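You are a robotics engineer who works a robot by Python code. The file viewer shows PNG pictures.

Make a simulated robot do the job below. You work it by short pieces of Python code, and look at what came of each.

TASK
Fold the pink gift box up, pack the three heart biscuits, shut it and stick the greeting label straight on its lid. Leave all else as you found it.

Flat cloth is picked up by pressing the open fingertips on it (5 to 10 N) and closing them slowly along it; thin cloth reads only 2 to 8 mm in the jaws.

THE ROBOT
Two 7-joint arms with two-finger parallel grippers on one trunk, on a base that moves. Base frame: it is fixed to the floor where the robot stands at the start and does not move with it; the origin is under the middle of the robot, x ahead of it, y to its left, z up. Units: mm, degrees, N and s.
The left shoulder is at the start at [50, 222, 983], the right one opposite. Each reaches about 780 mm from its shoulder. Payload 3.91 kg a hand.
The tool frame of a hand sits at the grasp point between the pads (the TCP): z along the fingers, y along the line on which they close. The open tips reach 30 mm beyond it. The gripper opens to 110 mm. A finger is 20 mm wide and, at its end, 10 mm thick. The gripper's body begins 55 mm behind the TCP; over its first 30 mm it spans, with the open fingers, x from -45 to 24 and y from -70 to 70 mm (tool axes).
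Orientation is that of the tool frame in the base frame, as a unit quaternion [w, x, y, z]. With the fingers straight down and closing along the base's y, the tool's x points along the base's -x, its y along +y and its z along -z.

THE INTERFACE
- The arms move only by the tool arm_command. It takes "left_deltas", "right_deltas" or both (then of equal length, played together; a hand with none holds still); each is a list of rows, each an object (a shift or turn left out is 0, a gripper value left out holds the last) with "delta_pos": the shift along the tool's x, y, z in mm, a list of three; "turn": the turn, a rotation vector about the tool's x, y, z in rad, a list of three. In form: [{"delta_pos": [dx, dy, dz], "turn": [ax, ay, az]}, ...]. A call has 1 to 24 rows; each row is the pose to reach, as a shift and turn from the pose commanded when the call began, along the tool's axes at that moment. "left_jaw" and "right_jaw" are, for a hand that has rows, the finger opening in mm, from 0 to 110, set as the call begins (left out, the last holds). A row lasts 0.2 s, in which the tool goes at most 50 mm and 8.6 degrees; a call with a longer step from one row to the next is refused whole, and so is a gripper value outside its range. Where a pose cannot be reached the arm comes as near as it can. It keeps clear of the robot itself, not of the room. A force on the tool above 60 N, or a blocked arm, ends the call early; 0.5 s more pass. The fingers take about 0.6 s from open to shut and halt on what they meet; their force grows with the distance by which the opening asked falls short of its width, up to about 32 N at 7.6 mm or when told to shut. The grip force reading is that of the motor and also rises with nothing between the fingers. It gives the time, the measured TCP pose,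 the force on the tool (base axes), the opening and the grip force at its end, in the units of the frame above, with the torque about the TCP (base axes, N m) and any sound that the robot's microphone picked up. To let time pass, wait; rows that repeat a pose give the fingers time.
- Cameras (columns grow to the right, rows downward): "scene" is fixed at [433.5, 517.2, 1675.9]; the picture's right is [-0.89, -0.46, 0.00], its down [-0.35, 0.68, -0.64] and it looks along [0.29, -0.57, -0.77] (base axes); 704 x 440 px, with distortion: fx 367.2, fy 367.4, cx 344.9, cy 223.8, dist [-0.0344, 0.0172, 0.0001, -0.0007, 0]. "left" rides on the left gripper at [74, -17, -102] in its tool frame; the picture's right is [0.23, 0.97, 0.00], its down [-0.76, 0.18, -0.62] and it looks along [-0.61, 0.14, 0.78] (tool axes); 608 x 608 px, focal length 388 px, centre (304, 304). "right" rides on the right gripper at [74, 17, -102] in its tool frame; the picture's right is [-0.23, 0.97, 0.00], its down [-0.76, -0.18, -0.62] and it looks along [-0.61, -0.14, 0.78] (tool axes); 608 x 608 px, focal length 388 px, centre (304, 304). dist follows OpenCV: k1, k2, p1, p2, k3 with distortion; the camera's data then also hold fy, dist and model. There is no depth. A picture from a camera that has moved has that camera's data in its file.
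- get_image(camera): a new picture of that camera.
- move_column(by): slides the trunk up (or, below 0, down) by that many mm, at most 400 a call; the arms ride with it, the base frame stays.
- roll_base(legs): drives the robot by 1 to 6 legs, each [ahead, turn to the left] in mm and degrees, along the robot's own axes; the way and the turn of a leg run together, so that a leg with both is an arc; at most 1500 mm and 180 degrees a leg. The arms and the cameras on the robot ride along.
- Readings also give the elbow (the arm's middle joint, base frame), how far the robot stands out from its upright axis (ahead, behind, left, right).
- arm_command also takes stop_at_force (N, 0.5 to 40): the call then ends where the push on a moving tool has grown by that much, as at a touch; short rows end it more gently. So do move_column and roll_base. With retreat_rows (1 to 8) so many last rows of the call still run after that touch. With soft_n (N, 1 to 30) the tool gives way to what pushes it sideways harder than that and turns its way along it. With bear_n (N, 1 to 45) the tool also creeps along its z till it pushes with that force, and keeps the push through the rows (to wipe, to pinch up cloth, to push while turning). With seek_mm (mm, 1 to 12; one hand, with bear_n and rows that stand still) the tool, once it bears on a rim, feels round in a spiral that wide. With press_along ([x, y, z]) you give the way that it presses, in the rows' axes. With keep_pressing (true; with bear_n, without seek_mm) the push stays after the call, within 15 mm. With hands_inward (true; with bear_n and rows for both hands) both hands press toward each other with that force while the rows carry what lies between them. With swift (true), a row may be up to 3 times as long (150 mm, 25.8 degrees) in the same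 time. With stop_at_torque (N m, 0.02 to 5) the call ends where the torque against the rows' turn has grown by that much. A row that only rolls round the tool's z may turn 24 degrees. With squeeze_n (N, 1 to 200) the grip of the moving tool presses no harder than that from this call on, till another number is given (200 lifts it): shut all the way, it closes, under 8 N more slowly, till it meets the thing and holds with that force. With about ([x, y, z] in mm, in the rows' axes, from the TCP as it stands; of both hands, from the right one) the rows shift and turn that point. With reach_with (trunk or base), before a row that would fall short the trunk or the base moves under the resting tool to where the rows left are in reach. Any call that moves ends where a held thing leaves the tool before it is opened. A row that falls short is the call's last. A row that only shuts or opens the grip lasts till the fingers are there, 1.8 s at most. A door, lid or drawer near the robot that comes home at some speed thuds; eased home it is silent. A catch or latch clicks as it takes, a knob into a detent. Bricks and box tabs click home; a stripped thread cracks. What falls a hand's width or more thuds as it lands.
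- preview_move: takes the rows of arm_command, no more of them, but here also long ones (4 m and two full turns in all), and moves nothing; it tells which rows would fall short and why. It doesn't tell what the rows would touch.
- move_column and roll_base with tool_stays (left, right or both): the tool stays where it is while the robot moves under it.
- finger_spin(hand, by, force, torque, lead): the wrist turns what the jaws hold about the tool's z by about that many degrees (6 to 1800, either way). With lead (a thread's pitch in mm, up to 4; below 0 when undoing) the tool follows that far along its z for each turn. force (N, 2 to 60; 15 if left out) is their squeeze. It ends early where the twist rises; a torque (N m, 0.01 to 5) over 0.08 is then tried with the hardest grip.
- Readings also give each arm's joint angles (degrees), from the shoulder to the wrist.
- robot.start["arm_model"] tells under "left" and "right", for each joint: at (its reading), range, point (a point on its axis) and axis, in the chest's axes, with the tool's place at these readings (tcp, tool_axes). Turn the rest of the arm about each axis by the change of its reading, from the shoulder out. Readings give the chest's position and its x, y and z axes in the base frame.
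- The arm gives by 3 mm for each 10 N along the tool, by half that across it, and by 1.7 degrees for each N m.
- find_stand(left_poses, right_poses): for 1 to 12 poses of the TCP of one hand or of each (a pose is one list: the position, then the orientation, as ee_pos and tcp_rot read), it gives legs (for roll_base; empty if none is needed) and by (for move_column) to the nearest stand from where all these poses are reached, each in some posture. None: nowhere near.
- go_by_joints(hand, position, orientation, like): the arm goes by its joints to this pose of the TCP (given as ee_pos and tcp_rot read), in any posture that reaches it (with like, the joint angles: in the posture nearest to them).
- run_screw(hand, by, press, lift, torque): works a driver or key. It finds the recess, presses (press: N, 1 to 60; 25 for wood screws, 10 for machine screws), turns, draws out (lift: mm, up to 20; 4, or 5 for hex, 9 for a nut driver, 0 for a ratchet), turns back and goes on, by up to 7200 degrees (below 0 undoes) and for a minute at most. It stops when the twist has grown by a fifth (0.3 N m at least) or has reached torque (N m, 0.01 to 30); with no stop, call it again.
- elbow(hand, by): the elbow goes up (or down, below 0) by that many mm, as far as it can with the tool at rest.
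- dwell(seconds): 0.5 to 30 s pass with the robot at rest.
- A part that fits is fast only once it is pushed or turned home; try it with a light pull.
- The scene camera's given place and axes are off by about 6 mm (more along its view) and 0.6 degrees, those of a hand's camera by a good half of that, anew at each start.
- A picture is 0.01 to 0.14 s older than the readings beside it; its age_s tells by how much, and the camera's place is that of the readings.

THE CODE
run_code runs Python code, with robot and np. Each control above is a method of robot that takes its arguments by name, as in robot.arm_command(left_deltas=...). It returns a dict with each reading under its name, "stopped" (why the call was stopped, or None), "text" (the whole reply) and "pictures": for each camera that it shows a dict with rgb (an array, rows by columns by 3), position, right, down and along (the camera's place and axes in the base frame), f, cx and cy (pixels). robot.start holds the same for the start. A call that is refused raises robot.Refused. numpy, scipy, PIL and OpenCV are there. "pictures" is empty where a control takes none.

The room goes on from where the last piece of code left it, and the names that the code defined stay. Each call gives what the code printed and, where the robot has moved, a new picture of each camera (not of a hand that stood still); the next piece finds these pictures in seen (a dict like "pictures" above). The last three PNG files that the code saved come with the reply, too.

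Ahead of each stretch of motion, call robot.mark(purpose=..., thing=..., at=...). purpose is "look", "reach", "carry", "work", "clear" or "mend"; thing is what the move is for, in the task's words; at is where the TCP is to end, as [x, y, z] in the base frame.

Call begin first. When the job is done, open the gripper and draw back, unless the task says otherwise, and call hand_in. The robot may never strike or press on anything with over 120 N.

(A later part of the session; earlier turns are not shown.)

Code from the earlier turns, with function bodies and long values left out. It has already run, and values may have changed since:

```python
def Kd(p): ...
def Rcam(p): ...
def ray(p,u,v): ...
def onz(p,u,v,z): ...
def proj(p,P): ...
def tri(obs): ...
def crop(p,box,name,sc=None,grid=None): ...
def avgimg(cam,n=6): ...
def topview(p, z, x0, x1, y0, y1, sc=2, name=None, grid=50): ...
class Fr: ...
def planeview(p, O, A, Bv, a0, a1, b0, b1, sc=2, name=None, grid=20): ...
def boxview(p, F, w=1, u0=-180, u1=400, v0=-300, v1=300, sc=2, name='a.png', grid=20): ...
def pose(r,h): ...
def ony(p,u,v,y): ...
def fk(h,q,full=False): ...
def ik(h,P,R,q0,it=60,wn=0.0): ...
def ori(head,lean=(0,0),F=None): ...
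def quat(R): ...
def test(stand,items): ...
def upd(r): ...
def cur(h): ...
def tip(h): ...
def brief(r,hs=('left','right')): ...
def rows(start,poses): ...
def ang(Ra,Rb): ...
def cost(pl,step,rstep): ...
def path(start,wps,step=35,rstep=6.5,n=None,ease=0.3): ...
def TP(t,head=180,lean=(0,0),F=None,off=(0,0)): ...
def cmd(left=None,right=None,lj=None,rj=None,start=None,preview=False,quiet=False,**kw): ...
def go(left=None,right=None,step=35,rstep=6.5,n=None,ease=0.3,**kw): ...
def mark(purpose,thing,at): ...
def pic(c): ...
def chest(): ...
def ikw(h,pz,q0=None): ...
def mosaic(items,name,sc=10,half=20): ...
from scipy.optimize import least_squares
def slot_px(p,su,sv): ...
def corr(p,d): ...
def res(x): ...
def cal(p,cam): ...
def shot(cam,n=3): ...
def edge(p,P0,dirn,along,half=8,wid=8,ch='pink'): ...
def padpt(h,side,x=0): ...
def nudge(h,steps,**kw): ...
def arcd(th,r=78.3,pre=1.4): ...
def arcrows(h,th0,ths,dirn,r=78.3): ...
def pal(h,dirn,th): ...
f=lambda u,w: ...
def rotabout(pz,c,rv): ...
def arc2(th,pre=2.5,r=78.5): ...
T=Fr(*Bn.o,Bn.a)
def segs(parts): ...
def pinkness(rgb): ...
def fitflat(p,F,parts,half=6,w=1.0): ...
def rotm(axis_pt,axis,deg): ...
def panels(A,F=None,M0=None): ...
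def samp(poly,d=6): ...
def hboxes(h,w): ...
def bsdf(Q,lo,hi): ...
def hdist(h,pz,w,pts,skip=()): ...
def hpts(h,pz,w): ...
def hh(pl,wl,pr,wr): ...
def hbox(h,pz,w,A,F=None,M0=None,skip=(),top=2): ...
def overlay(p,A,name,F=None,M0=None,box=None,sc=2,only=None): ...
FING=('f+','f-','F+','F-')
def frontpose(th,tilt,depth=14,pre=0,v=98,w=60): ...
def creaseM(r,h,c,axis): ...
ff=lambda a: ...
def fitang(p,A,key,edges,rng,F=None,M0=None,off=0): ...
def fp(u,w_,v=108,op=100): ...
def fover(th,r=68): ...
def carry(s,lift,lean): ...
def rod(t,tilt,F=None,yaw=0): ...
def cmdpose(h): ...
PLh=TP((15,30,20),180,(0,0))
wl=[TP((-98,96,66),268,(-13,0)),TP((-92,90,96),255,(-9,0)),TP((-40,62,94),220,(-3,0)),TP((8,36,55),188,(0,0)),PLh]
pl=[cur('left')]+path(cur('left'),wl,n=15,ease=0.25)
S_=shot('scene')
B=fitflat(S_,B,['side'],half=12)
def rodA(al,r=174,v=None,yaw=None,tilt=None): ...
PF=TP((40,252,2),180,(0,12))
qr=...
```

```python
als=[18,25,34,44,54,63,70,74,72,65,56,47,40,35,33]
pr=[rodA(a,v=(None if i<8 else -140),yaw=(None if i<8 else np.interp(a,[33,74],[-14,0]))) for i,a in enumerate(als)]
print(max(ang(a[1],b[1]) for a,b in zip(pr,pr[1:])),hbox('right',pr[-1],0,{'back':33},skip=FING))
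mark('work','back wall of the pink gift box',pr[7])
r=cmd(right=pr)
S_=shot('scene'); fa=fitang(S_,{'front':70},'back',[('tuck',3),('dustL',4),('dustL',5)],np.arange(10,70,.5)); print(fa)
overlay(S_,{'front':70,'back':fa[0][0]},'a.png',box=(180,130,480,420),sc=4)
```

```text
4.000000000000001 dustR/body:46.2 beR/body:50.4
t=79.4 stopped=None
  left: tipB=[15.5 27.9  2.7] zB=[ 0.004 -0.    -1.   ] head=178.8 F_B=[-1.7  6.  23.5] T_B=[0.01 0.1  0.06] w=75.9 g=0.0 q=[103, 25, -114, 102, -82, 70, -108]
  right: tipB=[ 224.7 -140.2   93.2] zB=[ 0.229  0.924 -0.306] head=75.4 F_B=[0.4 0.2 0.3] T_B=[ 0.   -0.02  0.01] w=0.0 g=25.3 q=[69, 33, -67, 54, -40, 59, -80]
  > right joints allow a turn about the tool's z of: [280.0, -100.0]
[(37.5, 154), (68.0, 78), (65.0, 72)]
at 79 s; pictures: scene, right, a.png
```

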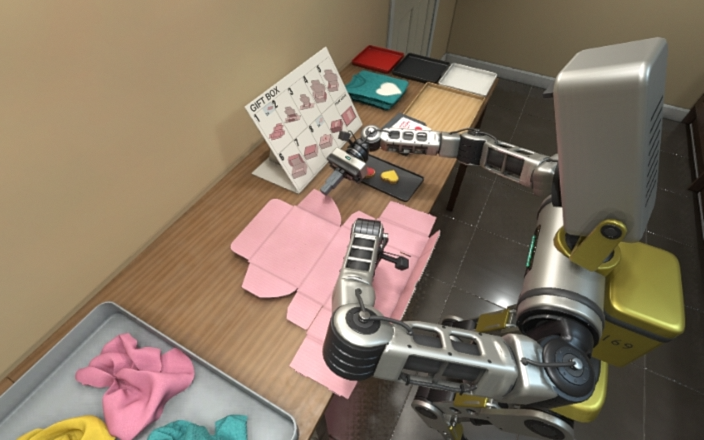

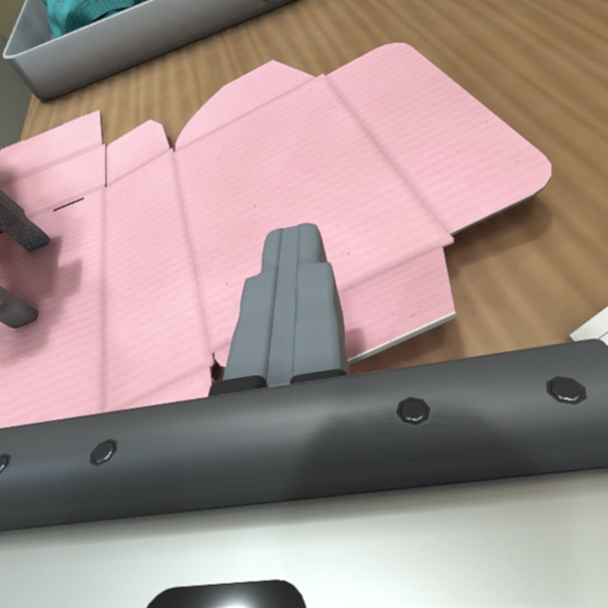

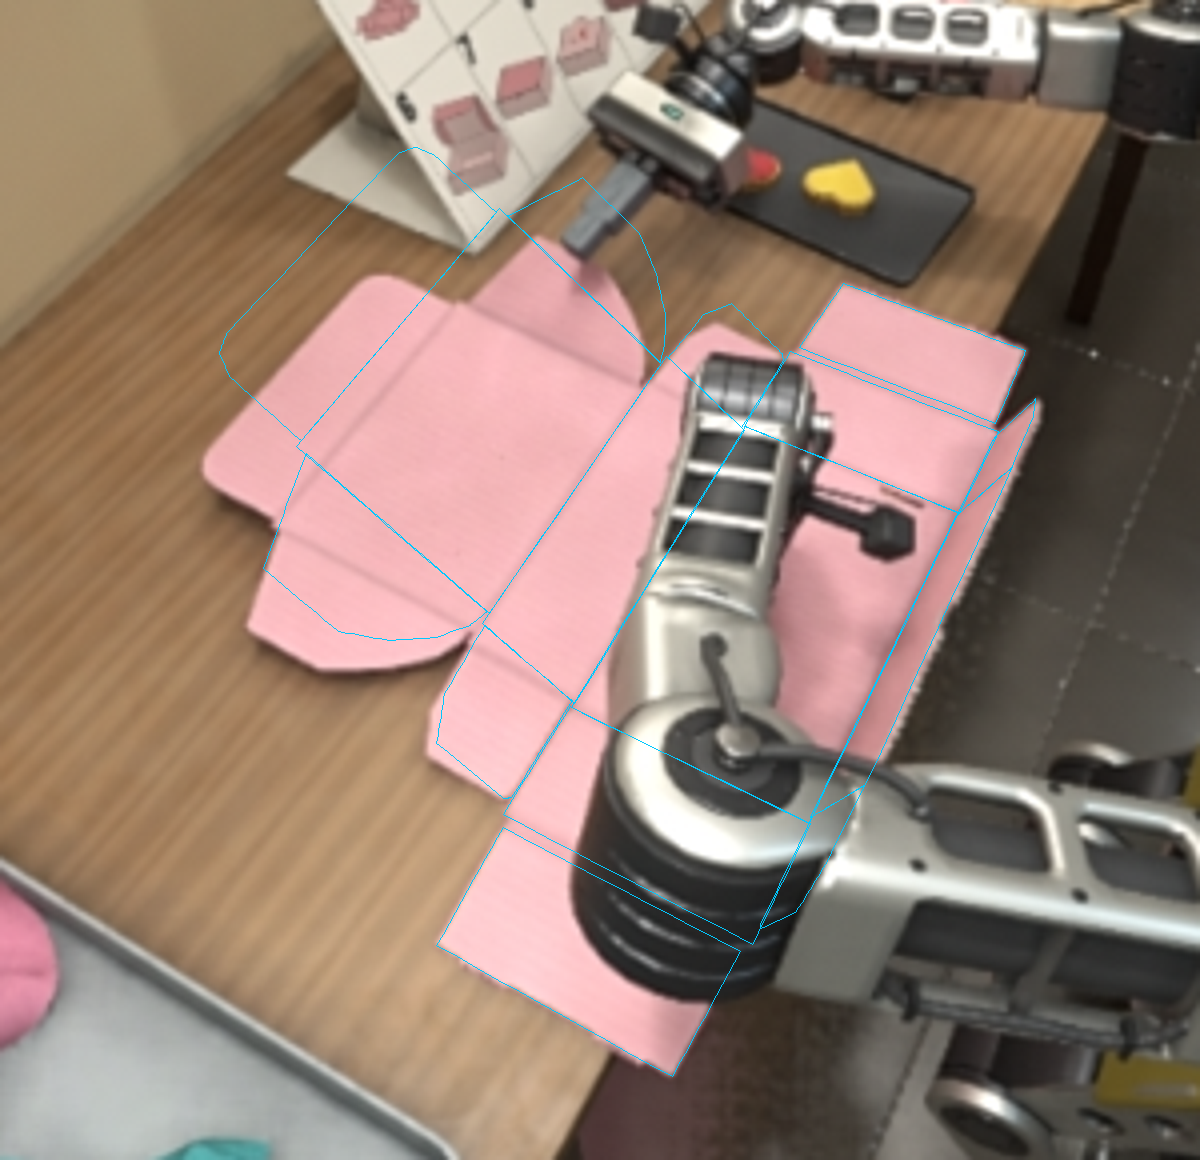

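```python
R_=shot('right')
def fitangles(obs,A,keys,F=None,fitF=False):
    """obs: (picture, panel, vertex index, (u,v))"""
    F=F or B
    def mk(x):
        A2={**A,**dict(zip(keys,x))}; F2=F
        if fitF: o=F.P(x[-3],x[-2],0); F2=Fr(o[0],o[1],F.o[2],F.a+x[-1])
        return A2,F2
    def rs(x):
        A2,F2=mk(x); Pn=panels(A2,F2); return np.concatenate([proj(p,Pn[n][i]+np.array([0,0,0.]))[0]-np.array(uv) for p,n,i,uv in obs])
    s=least_squares(rs,[A.get(k,0)+.1 for k in keys]+([0,0,0] if fitF else [])); A2,F2=mk(s.x)
    print({k:round(A2[k],1) for k in keys},s.x[len(keys):].round(1),'res',s.fun.round(1)); return A2,F2
sp=lambda x,y,box=(180,130),sc=4:(box[0]+x/sc-.5,box[1]+y/sc-.5)
A,_=fitangles([(R_,'dustR',5,(455,315)),(R_,'lid',1,(454,241)),(R_,'dustL',5,(273,61)),(R_,'lid',2,(322,74)),(R_,'beL',3,(151,120)),(S_,'dustR',5,sp(538,236)),(S_,'dustL',5,sp(248,626)),(S_,'lid',1,sp(460,302)),(S_,'dustL',4,sp(318,668))],{'front':70,'back':8,'dustR':25},['back','lid','dustR'])
overlay(R_,A,'b.png',sc=2); overlay(S_,A,'a.png',box=(180,130,480,420),sc=4)
```

```text
{'back': np.float64(6.6), 'lid': np.float64(-0.7), 'dustR': np.float64(30.0)} [] res [-1.6  0.5 -6.5 -0.2 -2.8  0.5 -3.   1.8 -2.7  0.7 -0.1  0.2 -0.6  1.1
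  0.1  0.2  0.5  1. ]
at 79 s; pictures: b.png, a.png
```

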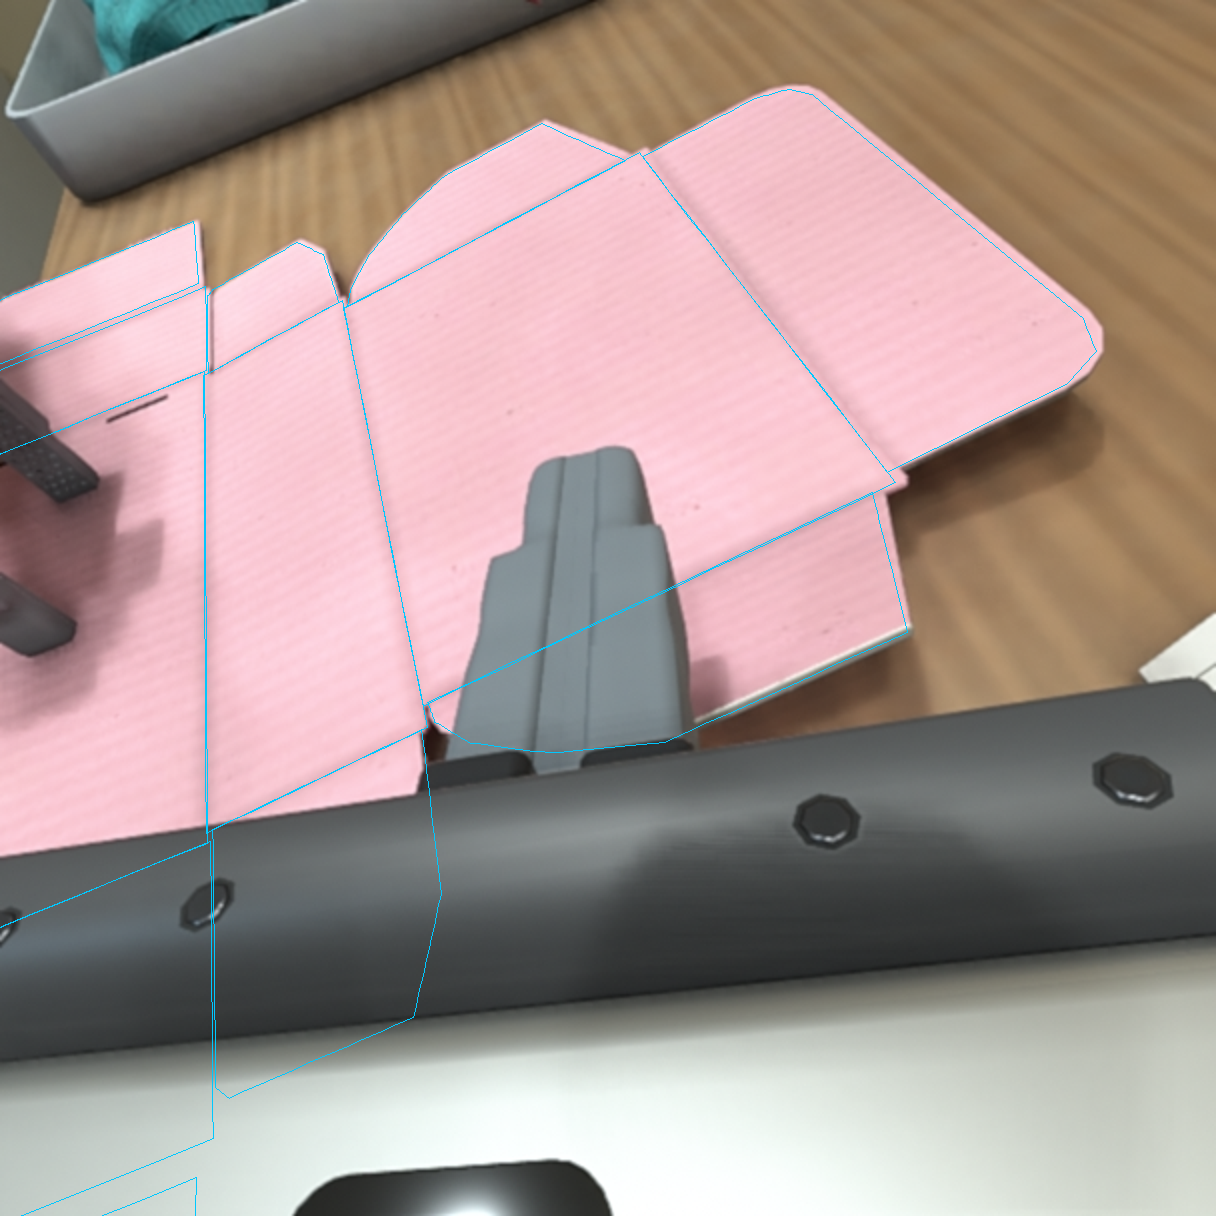

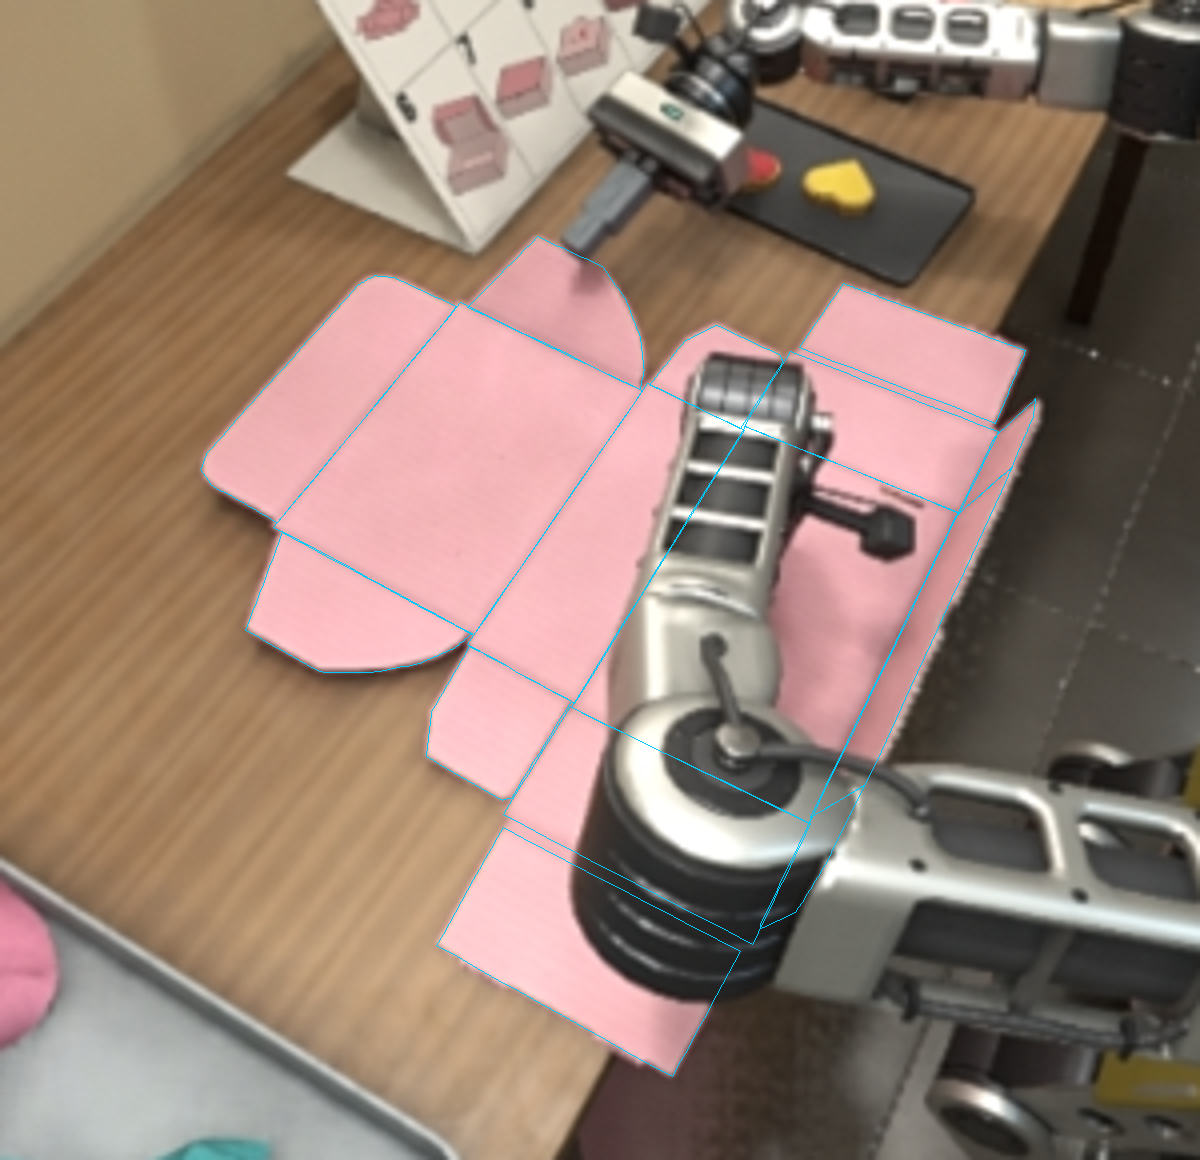

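```python
def rodA(al,r=186,v=None,yaw=None,tilt=None):
    v=np.interp(al,[3,10,25],[-102,-96,-92]) if v is None else v
    yaw=np.interp(al,[5,30,60,90,130,160],[-24,-12,6,16,13,5]) if yaw is None else yaw
    tilt=np.interp(al,[3,10,18,90,130,160],[29,20,12,10,18,26]) if tilt is None else tilt
    t=np.radians(al); return rod((79.5+r*np.cos(t),v,r*np.sin(t)),tilt,F=B,yaw=yaw)
rb=lambda t,tilt,yaw=-24: rod(t,tilt,F=B,yaw=yaw)
wr=[rb((226,-188,84),22,-18),rb((230,-198,48),28,-23),rb((240,-172,20),30),rb((252,-136,11),30),rb((260,-114,9.5),30),rodA(3.2)]
pr=path(cur('right'),wr,n=12,ease=0.1); qr=None
for b in pr:
    qr,e,_=ikw('right',b,qr); print(B.inv(b[0]+30*b[1][:,2]).round(),hbox('right',b,0,A,top=3),round(hpts('right',b,0)[:,2].min()-850.3,1),qr.round(),round(e,1))
for al in (6,10,18,30,45,60,72,90,110,130,145,160):
    pz=rodA(al); qr,e,_=ikw('right',pz,qr); A2={**A,'back':al+(3 if al<40 else 1),'lid':3}
    print(al,hbox('right',pz,0,A2,skip=FING),'|',hbox('right',pz,0,A2,top=2),round(hpts('right',pz,0)[:,2].min()-850.3,1),qr.round(),round(e,1))
cmd(right=pr,preview=True);
```

```text
[ 225. -161.   92.] dustR/f+:30.8 beR/body:81.0 lid/f-:83.0 68.4 [ 68.  35. -66.  55. -42.  59. -79.] 0.0
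[ 225. -178.   88.] dustR/f+:29.7 beR/body:88.7 lid/f-:91.8 68.4 [ 68.  37. -65.  56. -44.  60. -78.] 0.0
[ 226. -188.   84.] dustR/f-:29.9 inR/body:92.3 beR/body:92.4 67.3 [ 67.  38. -65.  57. -46.  59. -77.] 0.0
[ 227. -194.   71.] dustR/f-:25.6 inR/body:85.2 beR/f-:88.2 60.6 [ 67.  39. -65.  59. -49.  57. -74.] 0.0
[ 229. -197.   53.] dustR/f-:20.7 inR/body:74.5 beR/body:79.8 45.6 [ 66.  39. -66.  60. -52.  54. -72.] 0.0
[ 232. -194.   38.] dustR/f-:14.1 inR/body:67.4 beR/body:68.2 30.3 [ 65.  38. -66.  59. -55.  53. -71.] 0.0
[ 238. -179.   24.] dustR/f-:14.5 beR/body:48.0 lid/f-:59.7 16.5 [ 64.  35. -66.  57. -57.  52. -70.] 0.0
[ 243. -163.   17.] dustR/F-:10.4 beR/body:31.0 lid/f-:43.0 9.5 [ 64.  33. -66.  55. -59.  51. -69.] 0.0
[ 248. -147.   13.] dustR/F-:5.1 beR/body:16.2 lid/f-:26.0 5.3 [ 64.  30. -65.  53. -60.  50. -69.] 0.0
[ 254. -131.   11.] dustR/F-:-1.1 lid/f-:10.0 beR/body:11.1 3.2 [ 65.  27. -65.  50. -61.  50. -69.] 0.0
[ 259. -116.   10.] dustR/F-:-6.6 lid/f-:-1.4 beR/body:8.6 2.3 [ 65.  24. -65.  48. -62.  50. -69.] 0.0
[ 265. -102.   10.] dustR/F-:-7.7 lid/f+:-4.5 beR/body:10.4 3.0 [ 65.  21. -64.  45. -62.  49. -71.] 0.0
6 dustR/body:-10.3 beR/body:10.3 | dustR/body:-10.3 lid/f-:-4.0 10.0 [ 64.  21. -61.  45. -59.  49. -74.] 0.0
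10 dustR/body:-12.1 beR/body:10.7 | dustR/body:-12.1 lid/f-:-4.2 11.0 [ 63.  20. -57.  43. -55.  52. -80.] 0.0
18 dustR/body:-10.8 beR/body:13.4 | dustR/body:-10.8 lid/f-:-3.6 18.2 [ 62.  19. -52.  39. -49.  58. -88.] 0.0
30 dustR/body:-7.6 beR/body:29.3 | dustR/body:-7.6 lid/f-:-2.5 53.0 [ 65.  20. -54.  42. -48.  64. -85.] 0.0
45 dustR/body:-1.9 beR/body:53.4 | lid/f-:-4.6 dustR/f-:-4.5 90.6 [ 69.  22. -56.  44. -44.  72. -84.] 0.0
60 dustR/body:3.9 lid/body:57.5 | lid/f-:-3.0 dustR/f-:-1.8 119.3 [ 72.  25. -61.  49. -38.  79. -83.] 0.0
72 dustR/body:9.3 lid/body:58.9 | lid/f-:-1.9 dustR/f-:-0.4 134.4 [ 72.  31. -63.  60. -35.  77. -80.] 0.0
90 dustR/body:19.1 lid/body:63.0 | lid/f-:-0.4 dustR/f-:3.7 142.4 [ 71.  37. -64.  74. -31.  76. -79.] 0.0
110 dustR/body:21.8 lid/body:63.8 | lid/f-:-1.7 dustR/f-:2.2 140.0 [ 67.  48. -65.  96. -35.  65. -73.] 0.0
130 dustR/body:25.7 lid/body:65.9 | lid/f-:-2.0 dustR/f-:2.7 116.7 [ 62.  56. -66. 112. -40.  56. -69.] 0.0
145 dustR/body:29.4 feR/body:36.4 | lid/f-:-2.0 dustR/f-:2.3 90.0 [ 57.  62. -67. 122. -49.  47. -65.] 0.0
160 feR/body:1.6 dustR/body:39.0 | front/f-:-3.0 feR/F-:-1.9 56.0 [ 52.  65. -71. 128. -61.  40. -59.] 0.0
every row is in reach
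at 79 s; pictures: scene
```

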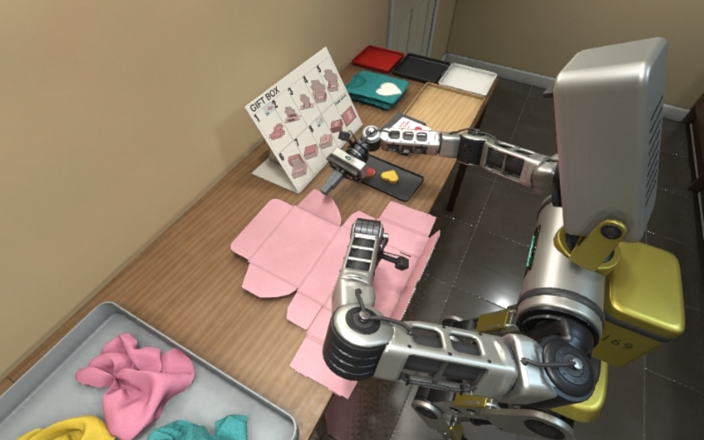

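```python
def rodA(al,r=174,v=None,yaw=None,tilt=None):
    v=np.interp(al,[3,20,50],[-104,-103,-96]) if v is None else v
    yaw=np.interp(al,[5,25,55,90,130,160],[-13,-8,8,16,13,5]) if yaw is None else yaw
    tilt=np.interp(al,[3,10,18,90,130,160],[29,20,12,10,18,26]) if tilt is None else tilt
    t=np.radians(al); return rod((79.5+r*np.cos(t),v,r*np.sin(t)),tilt,F=B,yaw=yaw)
wr=[rb((228,-188,84),22,-15),rb((234,-198,48),28,-15),rb((240,-172,20),30,-14),rb((246,-136,11),30,-13),rb((251,-116,9.5),30,-13),rodA(3.3)]
pr=path(cur('right'),wr,n=11,ease=0.1); qr=None
for b in pr[5:]:
    qr,e,_=ikw('right',b,qr); print(B.inv(b[0]+30*b[1][:,2]).round(),hbox('right',b,0,A,top=2),'|',hbox('right',b,0,A,skip=FING),round(hpts('right',b,0)[:,2].min()-850.3,1),qr.round(),round(e,1))
for al in (6,10,18,30,45,60,72,90):
    pz=rodA(al); qr,e,_=ikw('right',pz,qr); A2={**A,'back':al+(4 if al<40 else 1.5),'lid':3}
    print(al,hbox('right',pz,0,A2,skip=FING),'|',hbox('right',pz,0,A2,top=2),round(hpts('right',pz,0)[:,2].min()-850.3,1),qr.round(),round(e,1))
cmd(right=pr+[rodA(a) for a in (6,10,18,30,45,60,72)],preview=True);
```

```text
[ 238. -186.   29.] dustR/f-:14.7 lid/f-:69.6 | beR/body:71.1 inR/body:77.9 21.9 [ 70.  29. -70.  40. -47.  66. -84.] 0.0
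[ 240. -170.   19.] dustR/f-:15.1 lid/f-:51.0 | beR/body:53.8 dustR/body:63.1 11.7 [ 70.  26. -69.  37. -49.  66. -85.] 0.0
[ 243. -152.   14.] dustR/F-:9.6 lid/f-:33.3 | beR/body:38.7 dustR/body:45.7 6.5 [ 69.  23. -69.  35. -51.  66. -85.] 0.0
[ 246. -135.   11.] dustR/F-:3.4 lid/f-:16.0 | beR/body:26.8 dustR/body:29.5 3.7 [ 70.  20. -68.  32. -52.  65. -86.] 0.0
[ 250. -120.   10.] dustR/F-:-2.7 lid/f-:0.7 | dustR/body:14.8 beR/body:21.6 2.4 [ 70.  17. -67.  29. -53.  65. -86.] 0.0
[ 253. -104.   10.] dustR/F-:-7.9 lid/f+:-4.9 | dustR/body:1.1 beR/body:16.7 2.6 [ 70.  14. -66.  26. -52.  65. -87.] 0.0
6 dustR/body:-1.7 beR/body:16.8 | dustR/body:-1.7 lid/f-:-0.4 8.7 [ 69.  14. -64.  26. -51.  66. -89.] 0.0
10 dustR/body:-0.1 beR/body:17.7 | dustR/body:-0.1 lid/f-:0.4 8.9 [ 69.  14. -61.  23. -47.  69. -94.] 0.0
18 dustR/body:3.5 beR/body:18.1 | lid/f-:0.9 dustR/f-:1.3 14.5 [ 69.  13. -57.  19. -42.  74. -98.] 0.0
30 dustR/body:4.3 beR/body:28.2 | lid/f-:0.3 dustR/f-:0.6 47.0 [ 70.  17. -59.  28. -41.  75. -93.] 0.0
45 dustR/body:5.0 beR/body:49.3 | lid/f-:-3.5 dustR/f-:-3.4 82.1 [ 73.  19. -63.  33. -37.  81. -91.] 0.0
60 dustR/body:8.7 lid/body:61.2 | lid/f-:-2.3 dustR/f-:-0.8 108.9 [ 74.  25. -67.  44. -33.  82. -87.] 0.0
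72 dustR/body:12.4 lid/body:63.1 | lid/f-:-1.3 dustR/f-:0.1 122.9 [ 74.  31. -68.  57. -30.  79. -84.] 0.0
90 dustR/body:21.3 lid/body:67.1 | lid/f-:0.3 dustR/f-:3.1 130.4 [ 71.  38. -68.  73. -29.  75. -82.] 0.0
every row is in reach
at 79 s; pictures: scene
```

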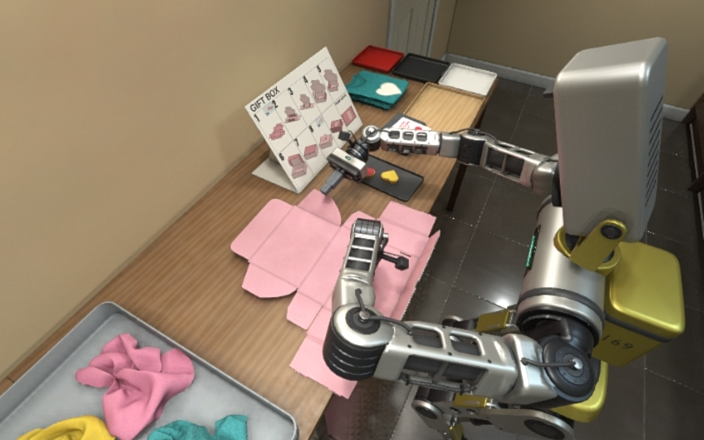

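```python
wr=[rb((228,-188,84),22,-15),rb((234,-198,48),28,-15),rb((240,-172,20),30,-14),rb((246,-140,10.5),29,-13),rb((251,-122,9),29,-13),rodA(3.0,v=-109)]
pr=path(cur('right'),wr,n=11,ease=0.1)+[rodA(5,v=-106,tilt=25),rodA(9,v=-104,tilt=19),rodA(14,v=-103,tilt=14),rodA(19,v=-102)]
mark('mend','lid and back wall of the pink gift box',pr[-1])
r=cmd(right=pr)
R_=shot('right'); overlay(R_,{**A,'back':22,'lid':3},'b.png',sc=2)
```

```text
t=83.0 stopped=None
  left: tipB=[15.5 27.8  2.7] zB=[ 0.006 -0.    -1.   ] head=178.8 F_B=[-0.3  7.6 26.8] T_B=[-0.    0.06  0.  ] w=75.9 g=0.0 q=[103, 25, -114, 102, -82, 70, -108]
  right: tipB=[ 245.3 -100.4   56.4] zB=[ 0.164  0.964 -0.21 ] head=81.2 F_B=[ 1.7 -0.3 -0.2] T_B=[-0.03 -0.02 -0.03] w=0.0 g=25.5 q=[69, 14, -61, 21, -38, 73, -98]
  > right joints allow a turn about the tool's z of: [270.0, -70.0]
at 83 s; pictures: scene, right, b.png
```

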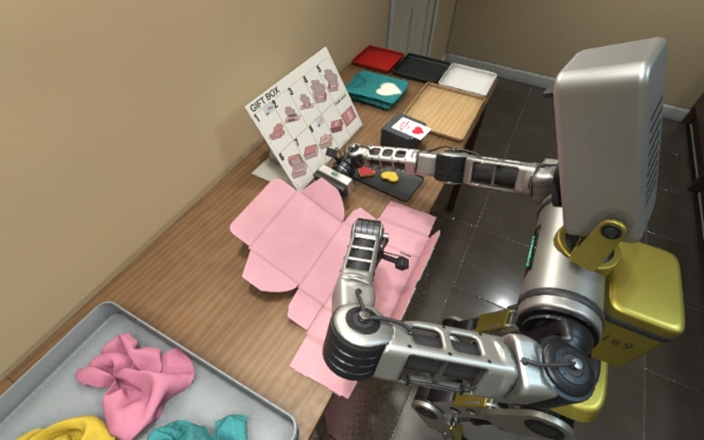

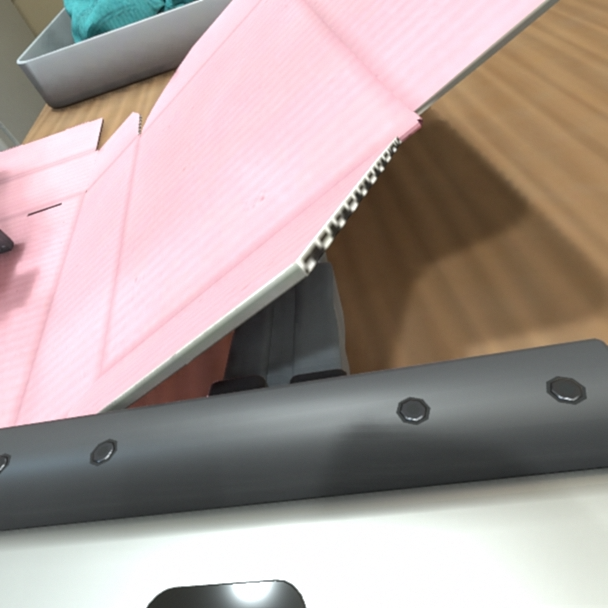

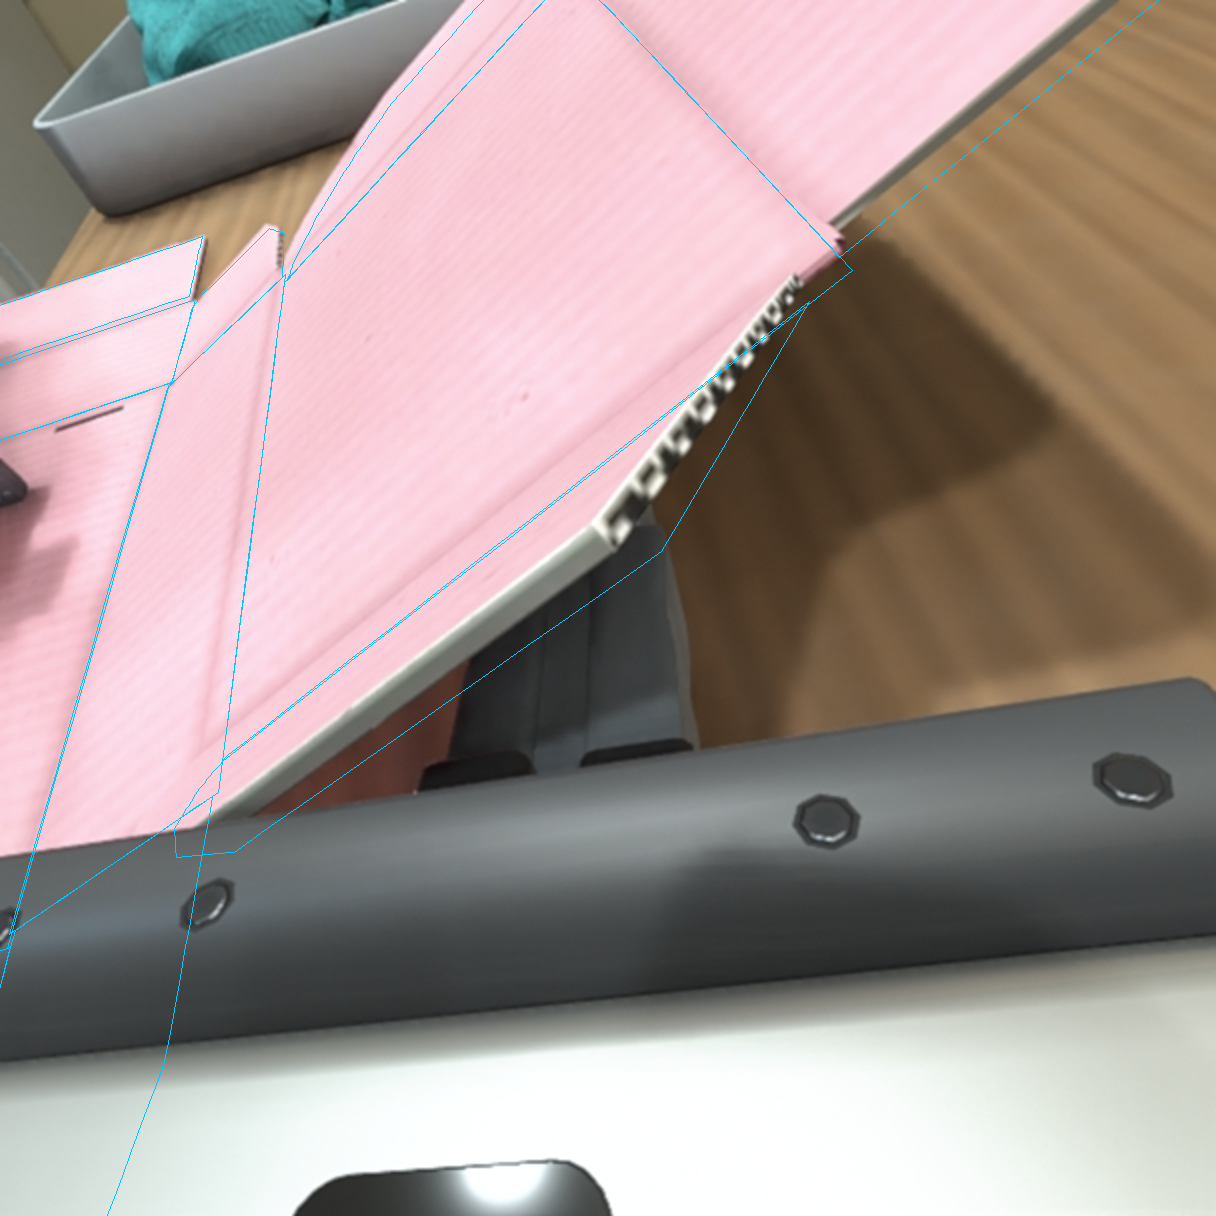

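```python
S_=shot('scene'); Bq=fitflat(S_,B,['side'],half=12); print(B.inv(Bq.o),Bq.a-B.a)
A,Bq2=fitangles([(R_,'dustR',5,(304,267)),(R_,'lid',1,(421,122)),(R_,'beL',3,(135,112)),(R_,'sideL',2,(103,118)),(R_,'dustR',0,(101,373))],{**A,'back':22,'lid':3},['back','lid','dustR'],F=Bq)
overlay(S_,A,'a.png',F=Bq,box=(180,130,480,420),sc=4); overlay(R_,A,'b.png',F=Bq,sc=2)
print(Bq.inv(tip('right')))
```

```text
n 22 res 0.2 [597.1  46.3 851.7] -0.6
[ 0.15862796 -0.1307972   0.        ] 0.04706763055118646
{'back': np.float64(24.4), 'lid': np.float64(1.9), 'dustR': np.float64(29.3)} [] res [ 6.  -5.1 -3.5 -4.7 -3.2 -0.1 -5.8 31.3  5.7  1.9]
[ 245.02289841 -100.44007917   56.41468607]
at 83 s; pictures: a.png, b.png
```

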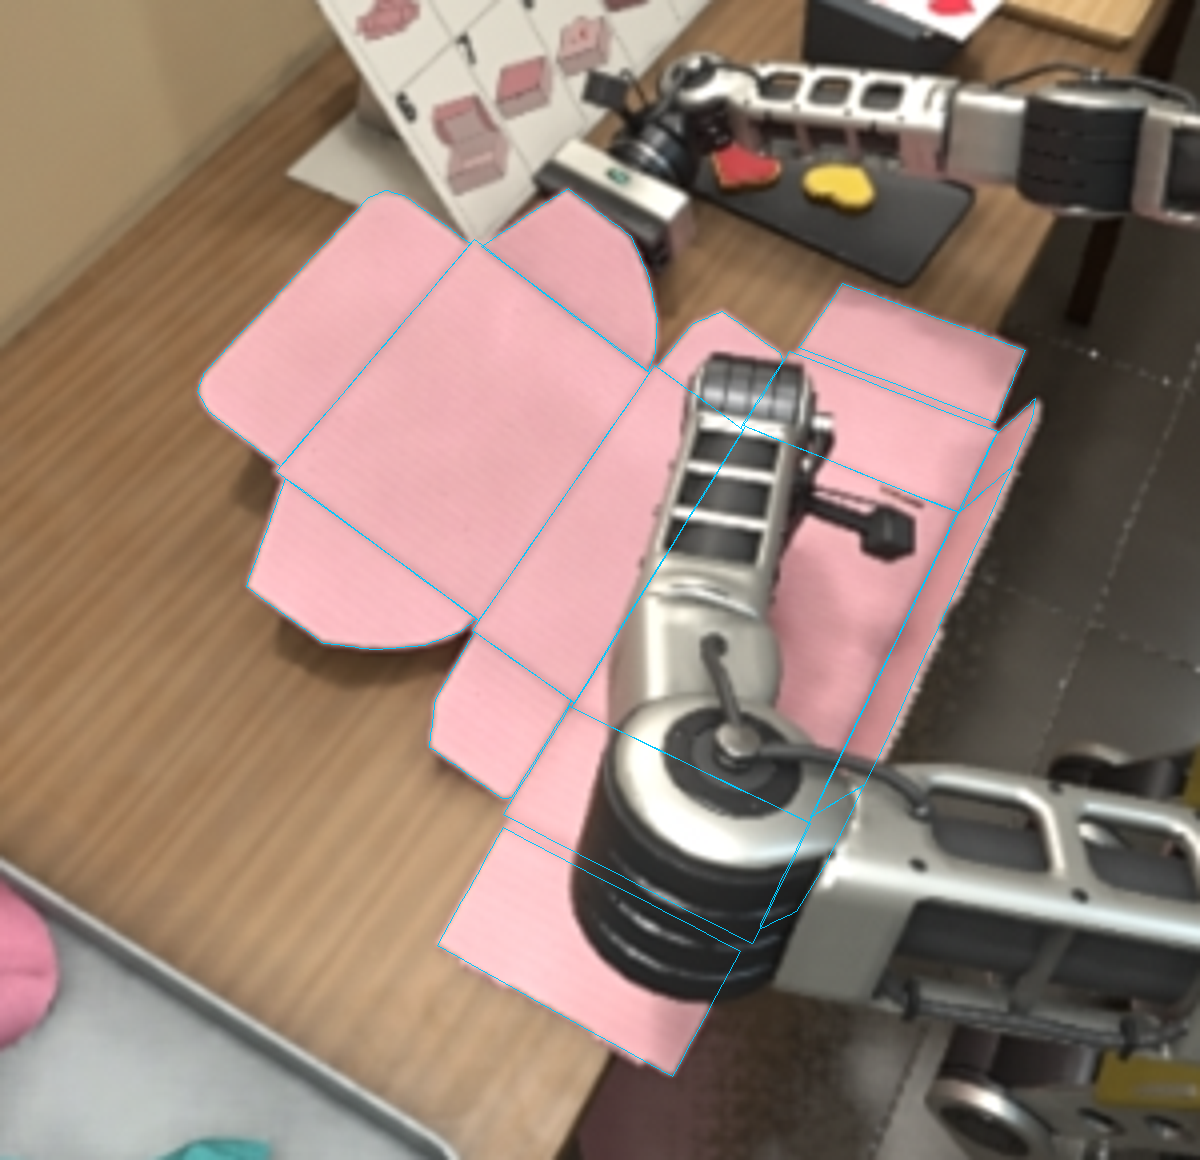

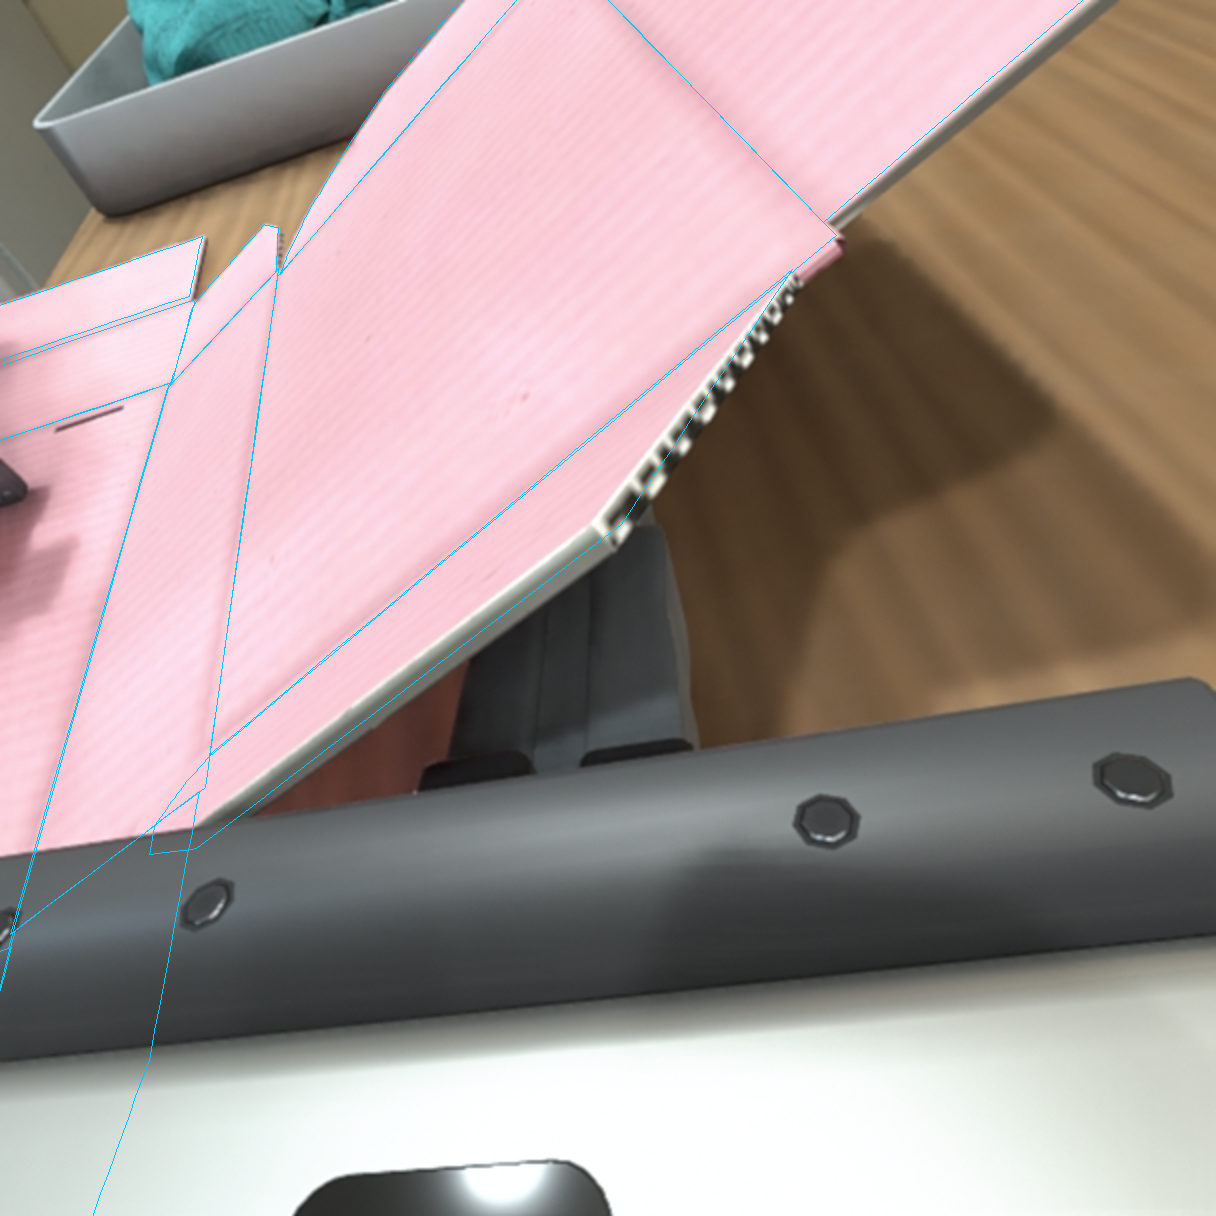

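```python
B=Bq
r=upd(robot.dwell(seconds=1.5)); brief(r); print(creaseM(r,'right',(79.5,0,0),(0,-1,0)))
```

```text
t=84.5 stopped=None
  left: tipB=[15.4 27.9  2.7] zB=[ 0.006 -0.    -1.   ] head=178.8 F_B=[-1.1  6.4 26.4] T_B=[0.01 0.06 0.04] w=75.9 g=0.1 q=[103, 25, -114, 102, -82, 70, -108]
  right: tipB=[ 244.5 -102.    57. ] zB=[ 0.165  0.964 -0.21 ] head=80.8 F_B=[ 0.6  0.2 -1.5] T_B=[-0.01 -0.02 -0.02] w=0.0 g=24.8 q=[69, 13, -61, 20, -38, 73, -98]
-0.258
at 84 s; pictures: scene
```

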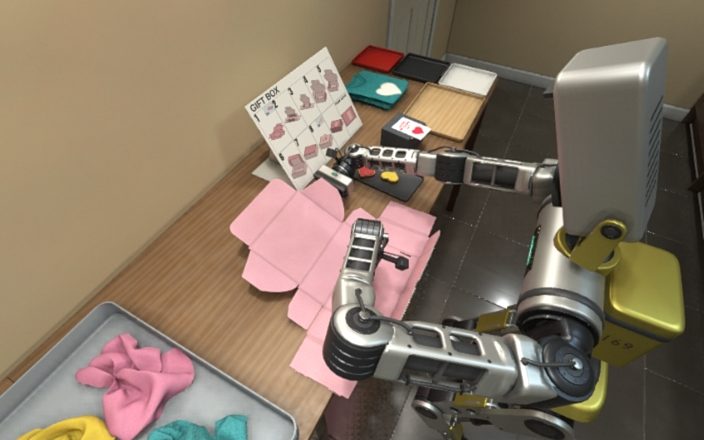

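```python
als=[23,30,39,49,58,65,70,71,66,57,47,38,30,25,23]
pr=[rodA(a,v=(None if i<7 else -97)) for i,a in enumerate(als)]
print(max(ang(a[1],b[1]) for a,b in zip(pr,pr[1:])),hbox('right',pr[-1],0,{**A,'back':28},skip=FING),hbox('left',cur('left'),76,{**A,'back':74,'lid':4},top=3))
mark('work','back wall of the pink gift box',pr[7])
r=cmd(right=pr)
S_=shot('scene'); fa=fitang(S_,{**A,'lid':0},'back',[('tuck',3),('tuck',7),('lid',2)],np.arange(10,70,.5)); print(fa)
overlay(S_,{**A,'lid':0,'back':fa[0][0]},'a.png',box=(180,130,480,420),sc=4)
```

```text
5.340557013645361 dustR/body:-1.7 beR/body:17.6 base/f+:2.6 lid/blk:28.4 back/body:41.7
t=87.9 stopped=None
  left: tipB=[15.4 27.8  2.7] zB=[ 0.004 -0.    -1.   ] head=178.8 F_B=[-1.7  7.2 26.2] T_B=[0.07 0.16 0.04] w=75.9 g=0.0 q=[104, 25, -114, 102, -81, 70, -108]
  right: tipB=[238.6 -97.8  69.5] zB=[ 0.142  0.969 -0.205] head=81.4 F_B=[ 1.3 -2.6  0.7] T_B=[0.01 0.09 0.09] w=0.0 g=25.3 q=[70, 16, -64, 26, -36, 72, -95]
  > right joints allow a turn about the tool's z of: [270.0, -80.0]
[(29.0, 449), (32.5, 367), (44.0, 316)]
at 88 s; pictures: scene, right, a.png
```

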